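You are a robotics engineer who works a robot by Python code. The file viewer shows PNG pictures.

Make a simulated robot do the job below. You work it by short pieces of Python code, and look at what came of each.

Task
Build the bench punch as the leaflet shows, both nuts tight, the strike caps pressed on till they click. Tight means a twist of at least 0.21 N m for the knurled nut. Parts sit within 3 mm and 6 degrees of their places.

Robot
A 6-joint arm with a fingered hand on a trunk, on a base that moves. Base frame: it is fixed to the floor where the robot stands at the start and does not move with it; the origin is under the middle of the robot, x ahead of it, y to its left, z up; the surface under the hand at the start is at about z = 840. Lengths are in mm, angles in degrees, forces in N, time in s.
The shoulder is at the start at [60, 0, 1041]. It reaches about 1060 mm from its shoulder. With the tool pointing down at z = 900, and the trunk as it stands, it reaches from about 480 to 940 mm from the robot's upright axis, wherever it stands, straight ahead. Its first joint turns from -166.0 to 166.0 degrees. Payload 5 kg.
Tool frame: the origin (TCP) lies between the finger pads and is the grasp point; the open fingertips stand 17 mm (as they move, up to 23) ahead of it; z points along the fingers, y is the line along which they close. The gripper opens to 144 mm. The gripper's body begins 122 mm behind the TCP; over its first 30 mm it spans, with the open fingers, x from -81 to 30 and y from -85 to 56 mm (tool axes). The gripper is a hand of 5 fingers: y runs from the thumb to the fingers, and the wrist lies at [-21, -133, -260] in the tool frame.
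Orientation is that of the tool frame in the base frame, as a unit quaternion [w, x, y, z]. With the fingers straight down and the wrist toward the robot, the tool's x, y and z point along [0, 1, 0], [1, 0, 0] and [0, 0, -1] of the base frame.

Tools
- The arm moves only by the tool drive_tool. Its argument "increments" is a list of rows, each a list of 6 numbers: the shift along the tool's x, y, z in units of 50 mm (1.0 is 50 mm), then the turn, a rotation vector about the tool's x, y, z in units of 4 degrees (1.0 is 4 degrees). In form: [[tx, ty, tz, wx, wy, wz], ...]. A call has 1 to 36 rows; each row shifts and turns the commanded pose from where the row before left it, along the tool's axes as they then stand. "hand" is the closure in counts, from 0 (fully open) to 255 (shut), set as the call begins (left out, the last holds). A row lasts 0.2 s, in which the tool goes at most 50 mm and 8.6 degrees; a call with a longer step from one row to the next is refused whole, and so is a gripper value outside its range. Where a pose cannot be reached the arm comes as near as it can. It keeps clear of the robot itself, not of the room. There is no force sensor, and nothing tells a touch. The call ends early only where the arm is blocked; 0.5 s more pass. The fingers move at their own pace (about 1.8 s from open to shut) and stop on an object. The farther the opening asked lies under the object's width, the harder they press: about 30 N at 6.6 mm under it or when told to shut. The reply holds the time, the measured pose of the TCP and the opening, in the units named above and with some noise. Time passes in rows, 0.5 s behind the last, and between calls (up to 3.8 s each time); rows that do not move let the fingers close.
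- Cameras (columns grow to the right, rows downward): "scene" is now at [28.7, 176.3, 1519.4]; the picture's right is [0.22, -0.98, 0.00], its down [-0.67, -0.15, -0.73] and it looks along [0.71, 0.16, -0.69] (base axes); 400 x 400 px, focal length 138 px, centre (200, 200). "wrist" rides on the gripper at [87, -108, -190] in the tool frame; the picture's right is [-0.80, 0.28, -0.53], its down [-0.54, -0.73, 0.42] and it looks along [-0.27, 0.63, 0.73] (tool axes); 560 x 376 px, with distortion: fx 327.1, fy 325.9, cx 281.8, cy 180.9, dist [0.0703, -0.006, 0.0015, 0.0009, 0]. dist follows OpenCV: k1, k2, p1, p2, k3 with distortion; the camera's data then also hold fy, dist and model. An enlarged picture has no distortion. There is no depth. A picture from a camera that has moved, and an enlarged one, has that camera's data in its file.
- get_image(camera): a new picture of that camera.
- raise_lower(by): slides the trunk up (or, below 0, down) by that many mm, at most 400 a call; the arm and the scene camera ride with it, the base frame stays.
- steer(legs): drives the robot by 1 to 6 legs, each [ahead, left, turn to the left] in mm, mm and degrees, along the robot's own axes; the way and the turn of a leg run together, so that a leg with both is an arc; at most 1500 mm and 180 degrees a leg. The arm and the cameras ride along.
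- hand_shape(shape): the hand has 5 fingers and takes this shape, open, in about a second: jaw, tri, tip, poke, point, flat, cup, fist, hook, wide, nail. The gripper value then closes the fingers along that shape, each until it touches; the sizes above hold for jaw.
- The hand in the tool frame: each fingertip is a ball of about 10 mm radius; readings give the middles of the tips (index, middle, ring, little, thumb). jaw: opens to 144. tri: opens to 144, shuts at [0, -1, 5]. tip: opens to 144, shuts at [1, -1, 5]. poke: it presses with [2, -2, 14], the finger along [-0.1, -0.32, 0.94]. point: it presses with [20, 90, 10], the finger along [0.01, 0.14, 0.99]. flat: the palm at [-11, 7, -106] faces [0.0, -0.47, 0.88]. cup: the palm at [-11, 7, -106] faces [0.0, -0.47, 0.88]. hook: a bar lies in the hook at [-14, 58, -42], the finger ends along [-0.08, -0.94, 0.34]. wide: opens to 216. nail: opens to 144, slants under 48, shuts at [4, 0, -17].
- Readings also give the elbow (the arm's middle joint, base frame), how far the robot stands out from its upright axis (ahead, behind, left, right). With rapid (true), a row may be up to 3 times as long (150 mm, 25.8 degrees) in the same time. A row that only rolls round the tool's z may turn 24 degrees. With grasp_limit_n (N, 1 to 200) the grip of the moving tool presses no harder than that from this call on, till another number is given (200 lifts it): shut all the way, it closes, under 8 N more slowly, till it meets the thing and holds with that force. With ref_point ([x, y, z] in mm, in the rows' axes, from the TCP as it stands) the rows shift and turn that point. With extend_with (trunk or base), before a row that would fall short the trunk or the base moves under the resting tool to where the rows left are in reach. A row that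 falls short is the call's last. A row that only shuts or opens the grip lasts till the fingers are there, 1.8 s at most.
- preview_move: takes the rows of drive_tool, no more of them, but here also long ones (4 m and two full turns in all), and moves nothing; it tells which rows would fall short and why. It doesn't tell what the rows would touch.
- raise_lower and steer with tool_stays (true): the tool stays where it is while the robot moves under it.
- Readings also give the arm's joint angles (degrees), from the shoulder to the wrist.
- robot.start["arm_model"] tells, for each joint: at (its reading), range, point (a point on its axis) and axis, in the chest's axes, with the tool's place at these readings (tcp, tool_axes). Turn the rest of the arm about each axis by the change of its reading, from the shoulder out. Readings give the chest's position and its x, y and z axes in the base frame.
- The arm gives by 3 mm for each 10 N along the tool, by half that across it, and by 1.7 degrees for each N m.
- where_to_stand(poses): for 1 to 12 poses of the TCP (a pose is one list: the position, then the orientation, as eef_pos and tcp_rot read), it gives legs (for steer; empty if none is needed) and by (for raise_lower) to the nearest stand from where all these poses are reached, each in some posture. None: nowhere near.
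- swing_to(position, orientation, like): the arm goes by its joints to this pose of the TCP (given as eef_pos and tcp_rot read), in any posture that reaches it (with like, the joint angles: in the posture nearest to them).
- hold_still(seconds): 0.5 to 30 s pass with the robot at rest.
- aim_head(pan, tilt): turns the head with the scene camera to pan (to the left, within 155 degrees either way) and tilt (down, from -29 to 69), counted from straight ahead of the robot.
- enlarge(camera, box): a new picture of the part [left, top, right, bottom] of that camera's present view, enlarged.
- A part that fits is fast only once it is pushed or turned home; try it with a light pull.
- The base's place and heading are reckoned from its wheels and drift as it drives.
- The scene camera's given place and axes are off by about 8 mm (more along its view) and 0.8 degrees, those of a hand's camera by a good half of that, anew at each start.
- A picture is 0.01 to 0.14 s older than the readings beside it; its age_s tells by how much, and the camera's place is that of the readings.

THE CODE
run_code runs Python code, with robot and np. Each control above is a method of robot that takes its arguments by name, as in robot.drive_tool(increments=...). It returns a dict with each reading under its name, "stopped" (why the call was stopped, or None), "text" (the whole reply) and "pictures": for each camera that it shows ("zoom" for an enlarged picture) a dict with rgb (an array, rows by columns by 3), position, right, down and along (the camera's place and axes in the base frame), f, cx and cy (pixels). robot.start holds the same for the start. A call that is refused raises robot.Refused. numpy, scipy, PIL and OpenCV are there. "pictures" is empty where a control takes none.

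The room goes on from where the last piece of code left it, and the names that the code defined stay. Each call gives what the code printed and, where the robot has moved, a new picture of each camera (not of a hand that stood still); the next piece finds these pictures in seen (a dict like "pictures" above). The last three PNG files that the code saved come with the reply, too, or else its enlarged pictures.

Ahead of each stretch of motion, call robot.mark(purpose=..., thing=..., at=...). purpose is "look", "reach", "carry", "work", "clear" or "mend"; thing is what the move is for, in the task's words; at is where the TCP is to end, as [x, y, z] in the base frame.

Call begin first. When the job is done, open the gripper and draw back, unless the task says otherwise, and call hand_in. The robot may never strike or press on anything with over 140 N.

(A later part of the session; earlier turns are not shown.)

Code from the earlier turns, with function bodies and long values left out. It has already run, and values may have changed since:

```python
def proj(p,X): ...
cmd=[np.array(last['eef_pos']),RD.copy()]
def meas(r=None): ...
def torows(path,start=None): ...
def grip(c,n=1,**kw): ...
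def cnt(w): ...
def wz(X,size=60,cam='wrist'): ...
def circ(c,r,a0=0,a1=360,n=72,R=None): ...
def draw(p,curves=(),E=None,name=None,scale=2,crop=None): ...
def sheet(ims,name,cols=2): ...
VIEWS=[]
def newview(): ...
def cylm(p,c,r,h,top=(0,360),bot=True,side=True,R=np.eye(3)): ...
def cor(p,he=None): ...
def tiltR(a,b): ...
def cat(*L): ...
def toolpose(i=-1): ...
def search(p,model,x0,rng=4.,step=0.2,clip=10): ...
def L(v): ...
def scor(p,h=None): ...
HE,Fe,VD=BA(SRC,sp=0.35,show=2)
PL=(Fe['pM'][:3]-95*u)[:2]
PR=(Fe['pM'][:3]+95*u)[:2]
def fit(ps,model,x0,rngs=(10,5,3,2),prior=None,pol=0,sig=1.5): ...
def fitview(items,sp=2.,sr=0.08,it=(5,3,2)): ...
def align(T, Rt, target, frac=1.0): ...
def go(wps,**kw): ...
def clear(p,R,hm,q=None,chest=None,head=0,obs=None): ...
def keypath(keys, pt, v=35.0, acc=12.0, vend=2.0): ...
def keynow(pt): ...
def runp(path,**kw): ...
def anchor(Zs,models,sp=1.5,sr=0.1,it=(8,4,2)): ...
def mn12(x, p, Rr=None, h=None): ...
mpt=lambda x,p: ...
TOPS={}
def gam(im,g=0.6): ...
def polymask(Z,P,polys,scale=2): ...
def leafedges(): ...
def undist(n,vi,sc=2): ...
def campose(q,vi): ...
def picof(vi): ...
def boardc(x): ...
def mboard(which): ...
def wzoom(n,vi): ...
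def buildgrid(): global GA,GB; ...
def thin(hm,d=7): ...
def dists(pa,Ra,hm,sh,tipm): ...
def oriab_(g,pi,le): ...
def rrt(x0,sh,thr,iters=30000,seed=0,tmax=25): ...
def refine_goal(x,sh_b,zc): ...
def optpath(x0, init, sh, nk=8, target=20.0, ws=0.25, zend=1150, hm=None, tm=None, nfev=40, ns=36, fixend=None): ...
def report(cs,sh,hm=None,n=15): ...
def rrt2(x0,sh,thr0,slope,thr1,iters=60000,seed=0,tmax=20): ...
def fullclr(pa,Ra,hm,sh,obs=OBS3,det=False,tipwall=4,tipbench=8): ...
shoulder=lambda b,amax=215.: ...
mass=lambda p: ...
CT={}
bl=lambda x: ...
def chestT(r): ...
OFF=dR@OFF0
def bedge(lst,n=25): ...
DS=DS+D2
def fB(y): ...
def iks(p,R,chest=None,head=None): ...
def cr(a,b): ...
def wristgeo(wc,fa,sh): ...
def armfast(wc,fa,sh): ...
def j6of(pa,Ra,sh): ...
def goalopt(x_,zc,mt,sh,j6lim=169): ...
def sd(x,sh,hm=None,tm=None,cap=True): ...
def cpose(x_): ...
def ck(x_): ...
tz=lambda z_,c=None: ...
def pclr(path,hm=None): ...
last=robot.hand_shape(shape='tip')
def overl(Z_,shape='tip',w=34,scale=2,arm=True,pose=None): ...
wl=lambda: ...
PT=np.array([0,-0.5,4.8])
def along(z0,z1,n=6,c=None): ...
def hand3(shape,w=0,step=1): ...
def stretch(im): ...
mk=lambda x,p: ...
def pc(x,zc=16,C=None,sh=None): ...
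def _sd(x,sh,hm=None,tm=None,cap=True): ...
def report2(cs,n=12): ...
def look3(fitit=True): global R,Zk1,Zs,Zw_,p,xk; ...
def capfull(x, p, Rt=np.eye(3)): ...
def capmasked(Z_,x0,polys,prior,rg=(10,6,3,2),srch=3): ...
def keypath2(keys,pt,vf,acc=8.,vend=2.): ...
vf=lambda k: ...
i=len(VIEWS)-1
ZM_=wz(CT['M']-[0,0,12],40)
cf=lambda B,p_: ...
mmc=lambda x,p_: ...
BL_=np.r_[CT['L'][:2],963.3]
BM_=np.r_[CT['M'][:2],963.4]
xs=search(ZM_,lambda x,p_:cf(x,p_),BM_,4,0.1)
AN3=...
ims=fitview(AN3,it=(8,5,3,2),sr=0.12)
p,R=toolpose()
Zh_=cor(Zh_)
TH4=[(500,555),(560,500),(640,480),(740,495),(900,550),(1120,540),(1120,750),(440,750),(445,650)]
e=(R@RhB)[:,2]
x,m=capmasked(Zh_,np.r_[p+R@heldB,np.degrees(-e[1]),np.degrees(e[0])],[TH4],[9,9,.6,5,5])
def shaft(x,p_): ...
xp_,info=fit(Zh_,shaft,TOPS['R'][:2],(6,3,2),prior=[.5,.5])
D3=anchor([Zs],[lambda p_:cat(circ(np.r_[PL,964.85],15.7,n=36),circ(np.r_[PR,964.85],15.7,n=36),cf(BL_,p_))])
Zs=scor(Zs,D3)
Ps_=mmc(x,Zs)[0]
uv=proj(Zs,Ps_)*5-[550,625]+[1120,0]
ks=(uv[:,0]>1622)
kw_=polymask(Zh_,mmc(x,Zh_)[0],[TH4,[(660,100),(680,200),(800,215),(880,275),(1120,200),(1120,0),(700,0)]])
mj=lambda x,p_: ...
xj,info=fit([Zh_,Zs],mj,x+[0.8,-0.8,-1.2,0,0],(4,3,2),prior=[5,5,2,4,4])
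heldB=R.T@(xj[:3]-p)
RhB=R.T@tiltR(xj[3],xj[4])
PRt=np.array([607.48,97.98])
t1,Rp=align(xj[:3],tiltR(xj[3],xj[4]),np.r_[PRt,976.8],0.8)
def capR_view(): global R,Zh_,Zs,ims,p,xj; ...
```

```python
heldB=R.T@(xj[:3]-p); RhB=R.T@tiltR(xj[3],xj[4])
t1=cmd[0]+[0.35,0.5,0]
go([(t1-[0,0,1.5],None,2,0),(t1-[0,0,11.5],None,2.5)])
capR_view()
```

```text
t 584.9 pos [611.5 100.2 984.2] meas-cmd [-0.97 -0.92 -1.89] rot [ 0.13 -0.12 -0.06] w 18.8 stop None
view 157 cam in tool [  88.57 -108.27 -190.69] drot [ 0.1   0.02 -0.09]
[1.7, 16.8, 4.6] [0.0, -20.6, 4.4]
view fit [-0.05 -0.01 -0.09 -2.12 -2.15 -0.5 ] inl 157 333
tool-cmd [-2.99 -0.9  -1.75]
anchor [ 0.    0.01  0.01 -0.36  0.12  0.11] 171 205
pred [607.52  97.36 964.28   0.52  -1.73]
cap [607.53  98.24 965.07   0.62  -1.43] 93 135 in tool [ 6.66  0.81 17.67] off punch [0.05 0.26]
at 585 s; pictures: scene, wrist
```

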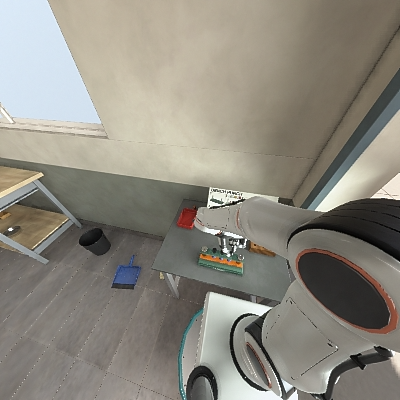

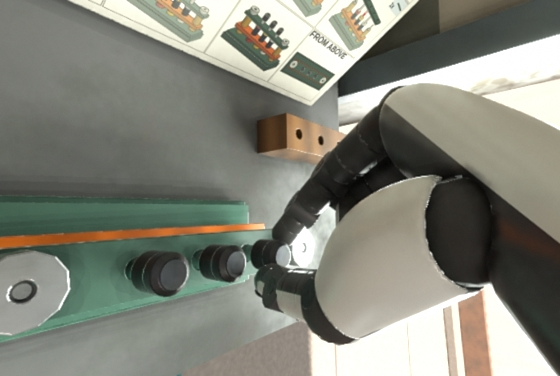

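View /workdir/runs/start0/b.png

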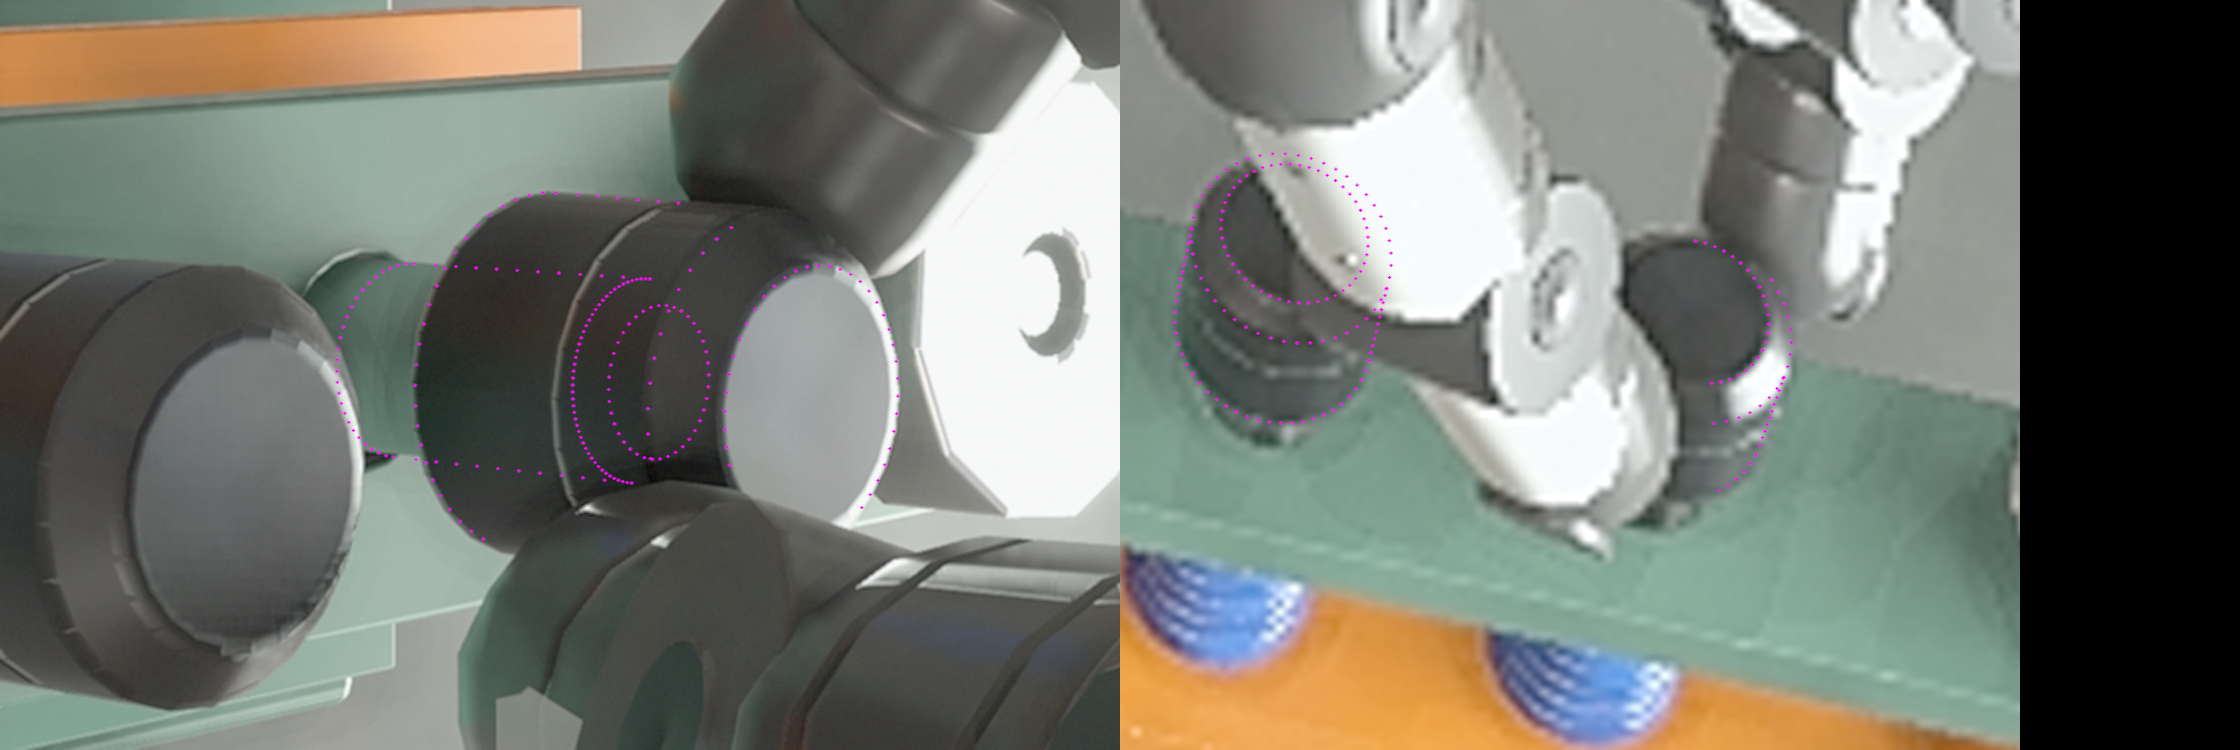

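```python
heldB=R.T@(xj[:3]-p); RhB=R.T@tiltR(xj[3],xj[4])
Cm=cmd[1]@np.diag([.15,.15,.3])@cmd[1].T; dF=Cm@np.array([0,0,-1.]); print(dF)
c_in=cmd[0].copy(); e0=meas()[0]-cmd[0]
robot.mark(purpose='work',thing='strike cap',at=L(c_in-[0,0,11]))
grip(255,1,grasp_limit_n=30)
go([(c_in-[0,0,2],None,2.5,0),(c_in-[0,0,2]+33*dF,None,2.5)])
print('give',meas()[0]-cmd[0]-e0)
capR_view()
```

```text
[-0.03 -0.05 -0.27]
t 585.6 pos [611.4 100.3 984.7] meas-cmd [-1.07 -0.82 -1.39] rot [ 0.3  -0.15 -0.15] w 16.1 stop None
t 586.9 pos [612.4 101.5 981. ] meas-cmd [0.76 2.06 5.95] rot [ 0.37 -0.24 -0.14] w 16.3 stop None
give [1.73 2.98 7.85]
view 158 cam in tool [  86.88 -108.89 -190.12] drot [0.15 0.1  0.03]
[1.7, 16.2, 4.8] [-3.0, -18.5, 3.3]
view fit [-0.01  0.01 -0.1  -2.06 -1.94  0.14] inl 180 344
tool-cmd [-1.73  1.55  6.61]
anchor [ 0.    0.01  0.02 -0.33  0.17  0.14] 173 207
pred [607.98  99.11 962.38   0.95  -1.46]
cap [607.18 101.1  963.88   2.09  -0.37] 34 135 in tool [ 7.8  -0.5  15.73] off punch [-0.3   3.12]
at 587 s; pictures: scene, wrist
```

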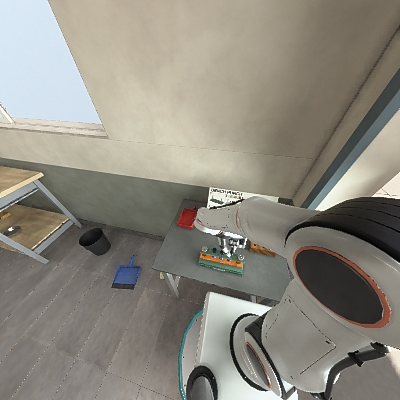

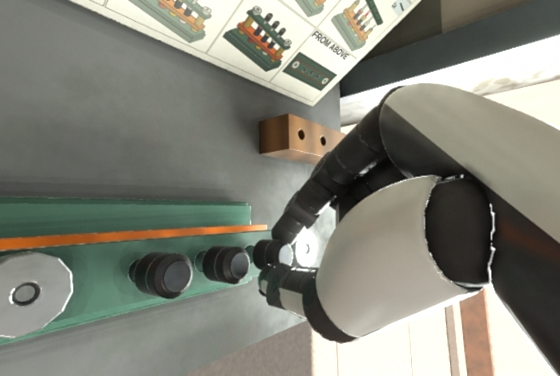

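View /workdir/runs/start0/b.png

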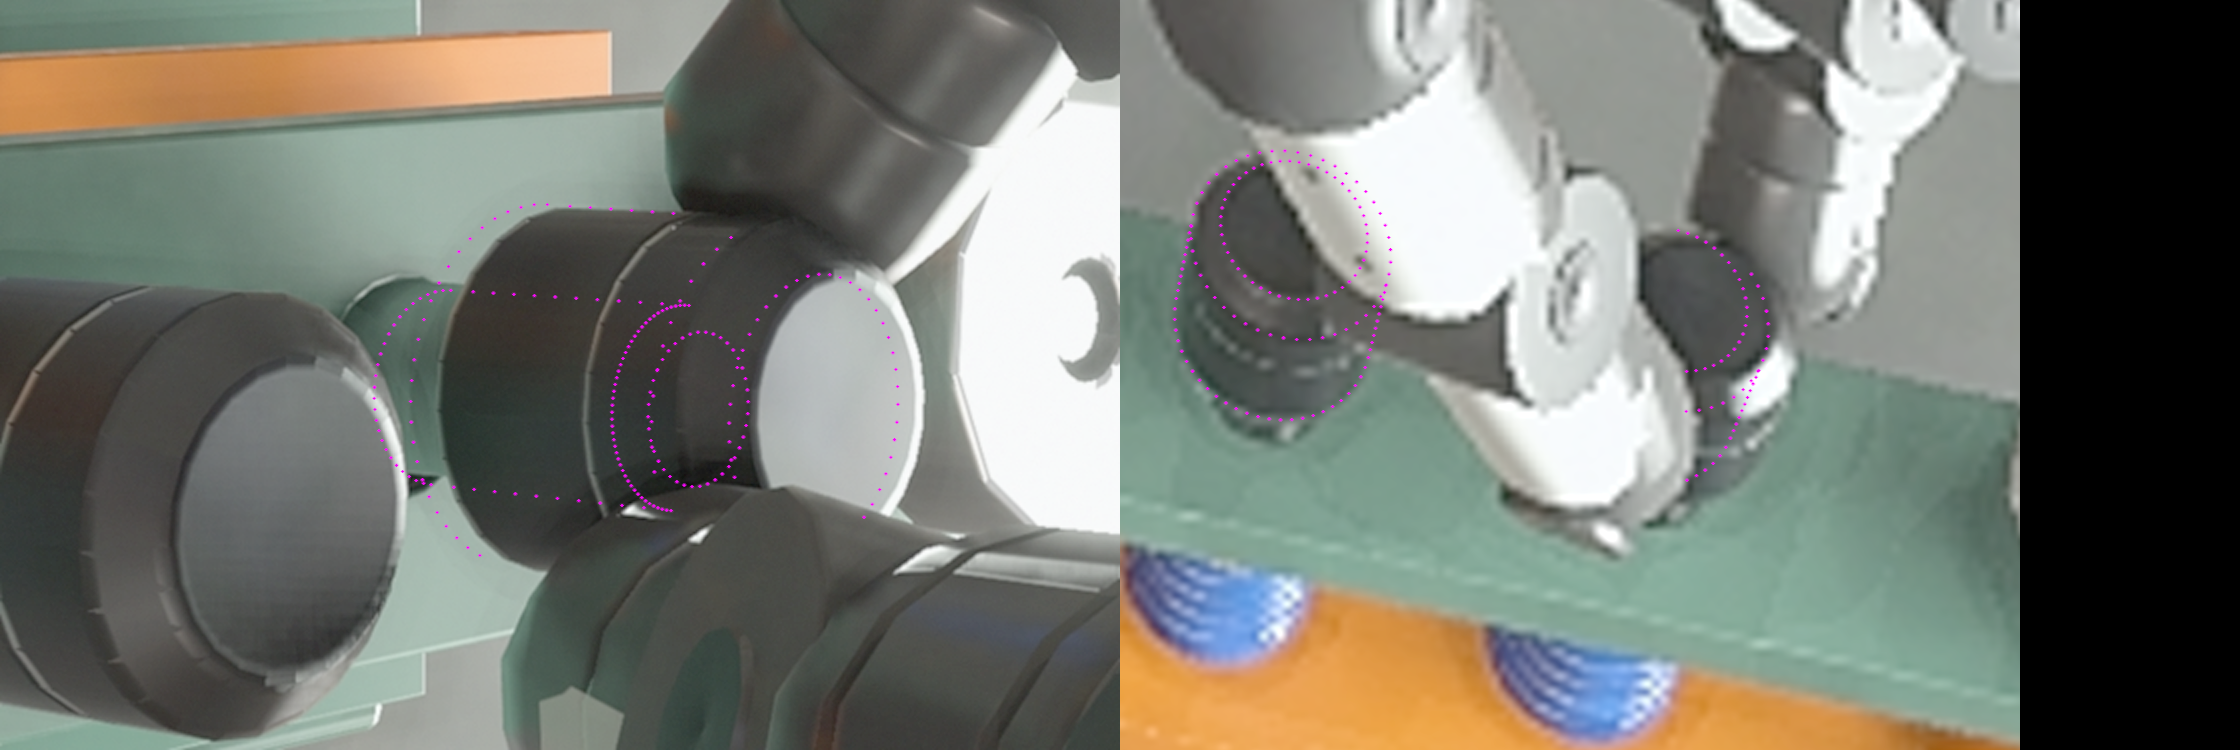

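```python
x0=np.array([*PRt,963.5,0,0.])
xj,info=fit([Zh_,Zs],mj,x0,(10,6,3,2),prior=[.5,.5,3,1.5,1.5]); print('cap',xj,info['inl'],info['n'])
ZM_=wz(BM_+[0,0,11],40); xm_,info=fit([ZM_],lambda x,p_:cf(x,p_),BM_,(6,3,2),prior=[.3,.3,3]); print('M',xm_,info['inl'],info['n'])
sheet([gam(draw(Zh_,[mj(xj,Zh_)],scale=2)),gam(draw(Zs,[mj(xj,Zs),cf(BM_,Zs)],scale=8))[1200:1950,1100:2000]],'c.png')
```

```text
cap [608.15  98.22 963.36   1.8    0.68] 96 135
M [587.63 135.88 963.84] 76 144
at 587 s; pictures: none, as the robot has not moved
```

```python
Zs_seat=Zs
robot.mark(purpose='work',thing='strike cap',at=L(c_in+[0,0,3]))
go([(c_in-[0,0,2.2],None,5)])
print('neutral',meas()[0]-cmd[0]-e0)
go([(cmd[0]-18*dF,None,2)],hand=255,grasp_limit_n=6)
print('lag',meas()[0]-cmd[0]-e0)
capR_view()
xj,info=fit([Zh_,Zs],mj,np.array([*PRt,963.5,0,0.]),(10,6,3,2),prior=[.5,.5,3,1.5,1.5]); print('cap',xj,info['inl'],info['n'])
sheet([gam(draw(Zh_,[mj(xj,Zh_)],scale=2))]+[gam(draw(Z_,[cf([*PRt,963.4],Z_),cf(BM_,Z_)],scale=8))[1200:1950,1100:2000] for Z_ in (Zs_seat,Zs)],'b.png',3)
```

```text
t 587.5 pos [612.1 102.7 983. ] meas-cmd [-0.37  1.58 -0.89] rot [ 0.24 -0.03  0.  ] w 15.6 stop None
neutral [0.6 2.5 1. ]
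t 588.7 pos [611.6 100.6 986. ] meas-cmd [-1.32 -1.44 -2.83] rot [ 0.24 -0.03  0.  ] w 15.5 stop None
lag [-0.35 -0.52 -0.93]
view 159 cam in tool [  87.57 -108.51 -190.22] drot [ 0.09  0.03 -0.15]
[0.8, 16.6, 6.0] [-1.1, -20.2, 3.9]
view fit [-0.01 -0.02 -0.12 -0.99 -1.34 -0.37] inl 164 328
tool-cmd [-2.62 -1.22 -2.64]
anchor [ 0.    0.01  0.02 -0.37  0.14  0.14] 176 207
pred [608.32  98.88 966.92   0.76  -1.35]
cap [606.88 100.45 968.51   0.91  -0.33] 34 135 in tool [ 7.31 -1.07 15.91] off punch [-0.6   2.47]
cap [607.75  98.16 964.09   1.69   0.06] 98 135
at 589 s; pictures: scene, wrist
```

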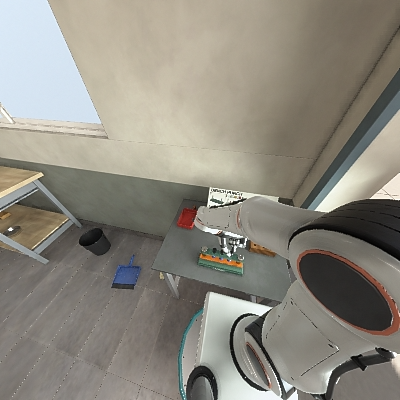

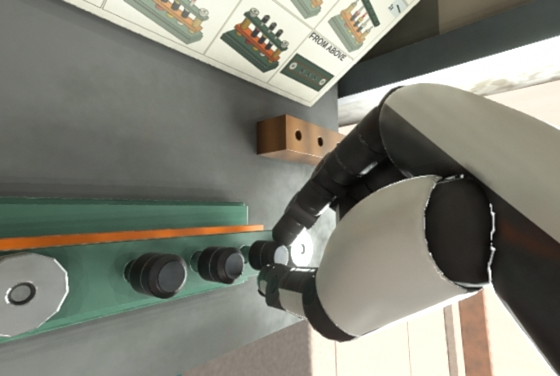

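View /workdir/runs/start0/b.png

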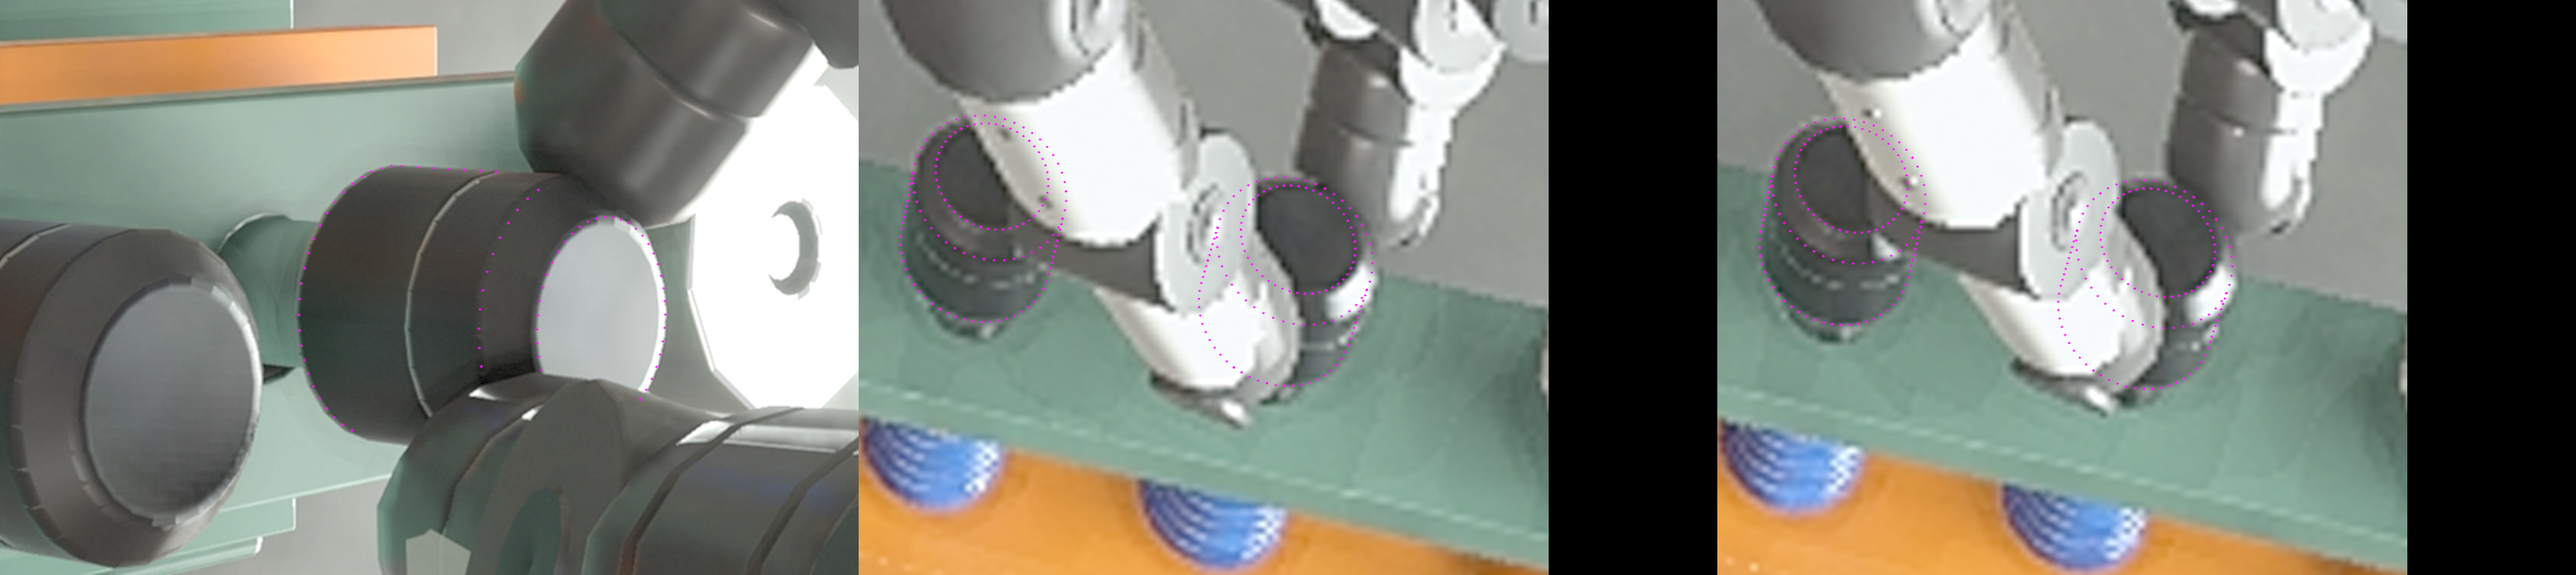

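```python
go([(cmd[0]-8*dF,None,1.5)])
print('lag',meas()[0]-cmd[0]-e0)
capR_view()
xj,info=fit([Zh_,Zs],mj,np.array([*PRt,963.5,0,0.]),(10,6,3,2),prior=[.5,.5,3,1.5,1.5]); print('cap',xj,info['inl'],info['n'])
sheet([gam(draw(Zh_,[mj(xj,Zh_)],scale=2)),gam(draw(Zs,[cf([*PRt,963.4],Zs),cf(BM_,Zs)],scale=8))[1200:1950,1100:2000]],'b.png',2)
```

```text
t 589.6 pos [612.5 101.7 989.7] meas-cmd [-0.62 -0.74 -1.32] rot [ 0.24 -0.03  0.  ] w 16.0 stop None
lag [0.35 0.18 0.57]
view 160 cam in tool [  87.22 -109.   -189.24] drot [ 0.11 -0.03 -0.07]
[1.0, 14.4, 4.9] [-2.8, -19.6, 4.2]
view fit [-0.02 -0.01 -0.13 -1.38 -1.21 -0.03] inl 158 329
tool-cmd [-2.55 -0.72 -1.17]
anchor [ 0.01  0.01  0.02 -0.39  0.2   0.14] 172 205
pred [608.62  99.79 970.57   0.77  -1.41]
cap [608.31 100.49 970.32   2.42  -1.94] 32 135 in tool [ 7.37  0.43 17.7 ] off punch [0.83 2.51]
cap [606.92  98.73 963.33   1.07  -0.63] 90 135
at 590 s; pictures: scene, wrist
```

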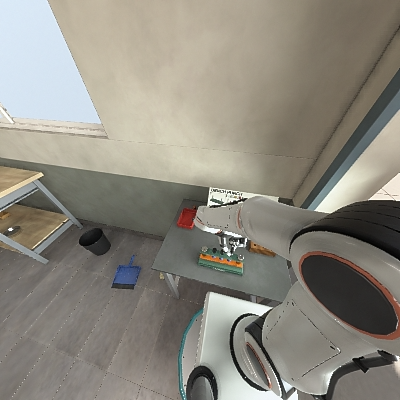

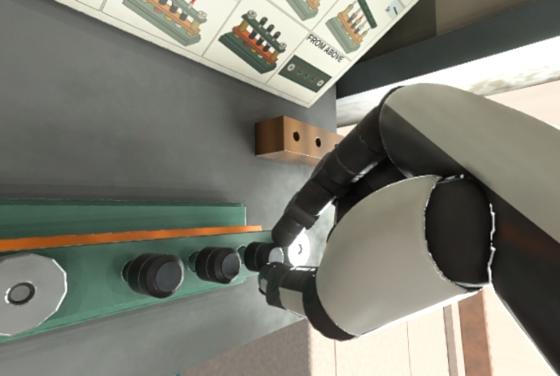

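View /workdir/runs/start0/b.png

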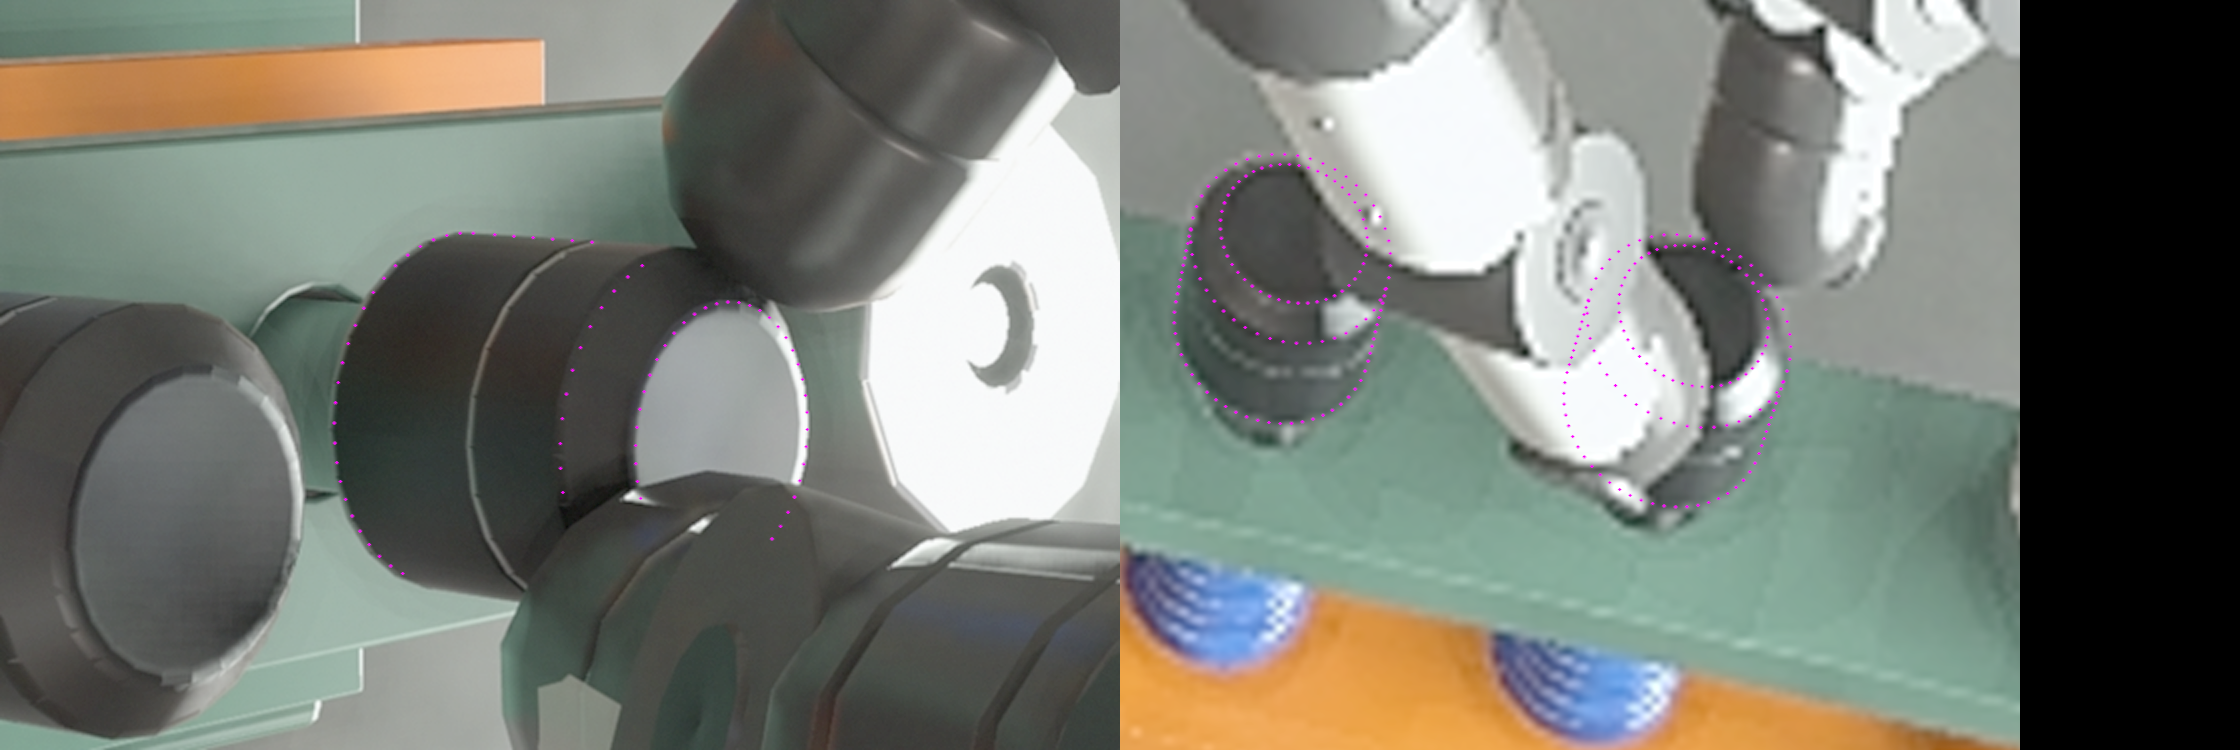

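```python
k0=keynow(PT); print(k0)
keys=[k0,k0+[0,0,25,0,0,0],k0+[8,-25,80,0,2,-4],k0+[25,-130,170,-5,5,-14]]
path=keypath(keys,PT,v=38,acc=9)
print([round(min(v[0] for k,v in clear(p_+OFF,R_,hand3('tip',32 if j<2 else min(144,32+20*(j-1)))).items() if k in('asm','capM','capLL','nutR','board','side')),1) for j,(p_,R_) in enumerate(path)])
t=robot.preview_move(increments=torows(path))['text']; print(t[:200])
if 'every row is in reach' in t:
    robot.mark(purpose='clear',thing='strike cap',at=L(path[-1][0]))
    grip(cnt(32),1,grasp_limit_n=30)
    runp(path,hand=0)
    newview()
```

```text
[ 588.47 -195.17  986.72  -34.63   -7.87   23.32]
[12.8, 22.5, 44.4, 74.0, 107.3, 139.0, 162.5, 178.0, 184.9, 187.8]
every row is in reach
fingertips at the last pose, as now bent (base frame): [[709.0, -7.0, 1154.0], [693.0, -3.0, 1238.0], [687.0, -23.0, 1252.0], [682.0, -38.0, 1263.0], [675.0, -2.0, 1157.0]]
t 591.1 pos [612.4 101.6 989.4] meas-cmd [-0.72 -0.84 -1.62] rot [ 0.24 -0.03  0.  ] w 34.6 stop None
t 593.8 pos [ 693.7   -3.  1159.7] meas-cmd [-1.5  -0.86 -1.72] rot [ 0.08 -0.36 -0.27] w 137.4 stop None
view 161 cam in tool [  86.49 -107.45 -191.12] drot [0.17 0.22 0.09]
at 594 s; pictures: scene, wrist
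```

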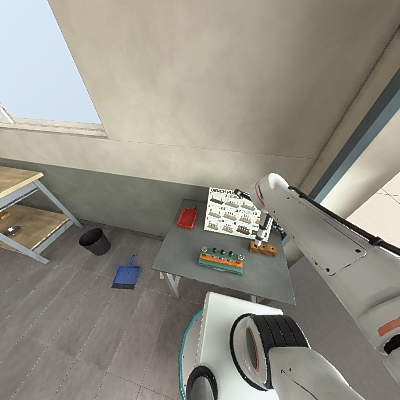

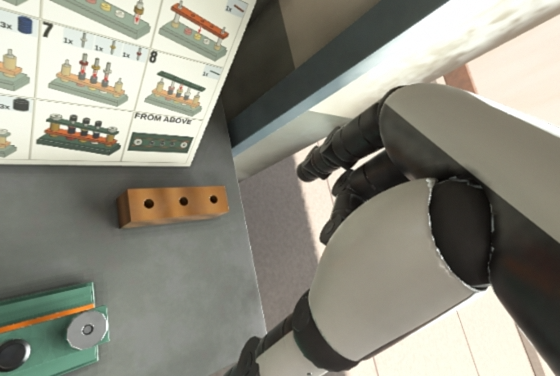

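```python
from PIL import Image
r=robot.get_image(camera='scene')
p=r['pictures']['scene']
print({k:v for k,v in r.items() if k not in('pictures','text')})
def proj(P,p):
    d=np.array(P,float)-np.array(p['position'])
    z=d@np.array(p['along'])
    return p['cx']+p['f']*(d@np.array(p['right']))/z, p['cy']+p['f']*(d@np.array(p['down']))/z
c=np.r_[TOPS['M'][:2],920]
u,v=proj(c,p)
print(c,u,v)
z=robot.enlarge(camera='scene',box=[int(u-34),int(v-34),int(u+34),int(v+34)])
Image.fromarray(z['pictures']['zoom']['rgb']).resize((900,900),Image.LANCZOS).save('final_zoom.png')
z2=robot.enlarge(camera='scene',box=[max(0,int(u-100)),max(0,int(v-100)),min(400,int(u+100)),min(400,int(v+100))])
Image.fromarray(z2['pictures']['zoom']['rgb']).resize((900,900),Image.LANCZOS).save('final_wide.png')
w=robot.get_image(camera='wrist')
Image.fromarray(w['pictures']['wrist']['rgb']).resize((1120,752),Image.LANCZOS).save('final_wrist.png')
```

```text
{'stopped': None, 'taken': ''}
[588.13 135.26 920.  ] 220.69672598336405 257.43469488737185
at 598 s; pictures: final_zoom.png, final_wide.png, final_wrist.png
```

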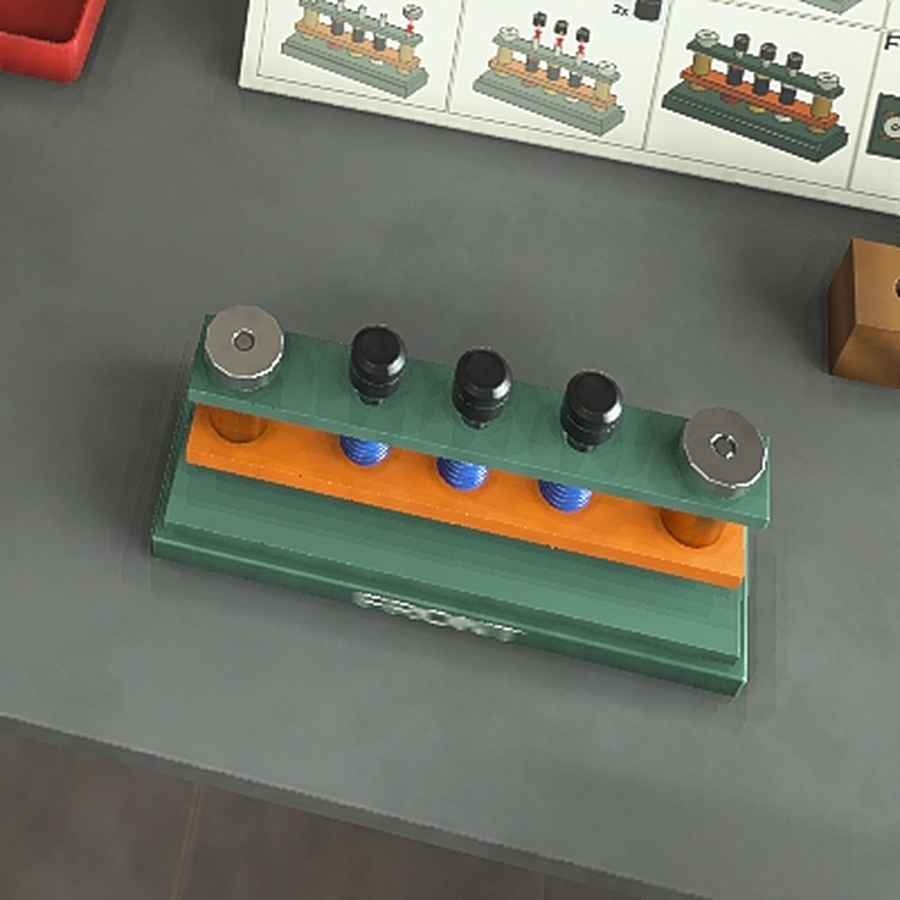

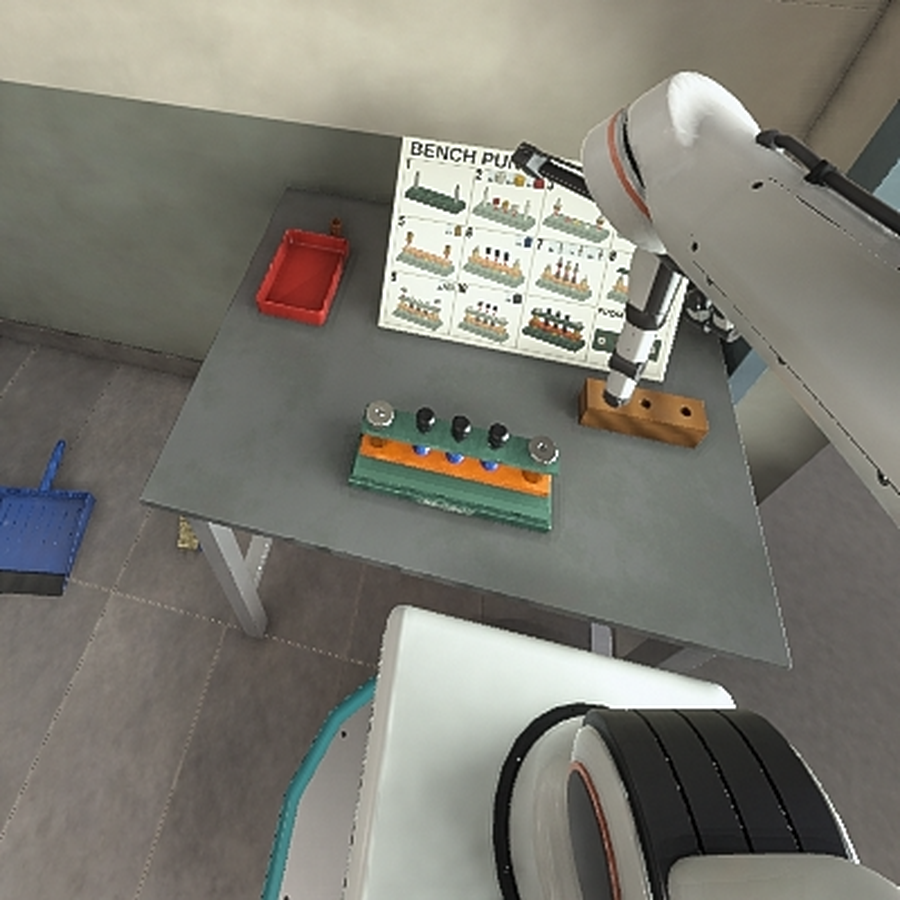

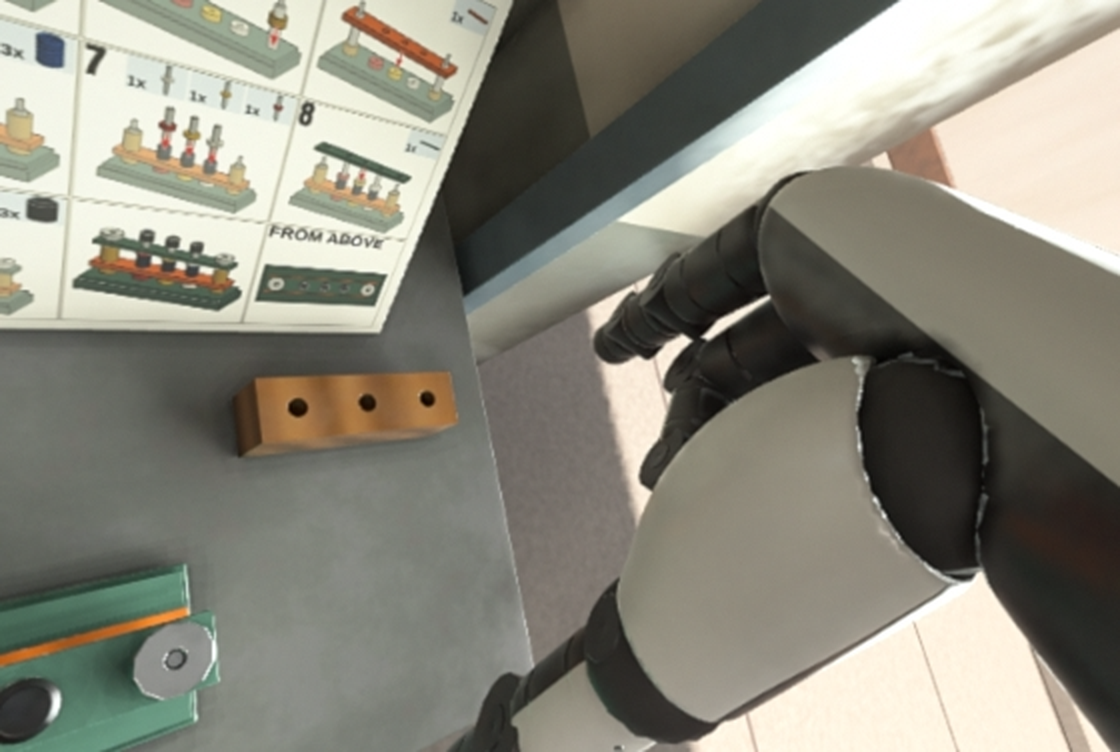

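Request:
hand_in()

```text
Handed in.
```

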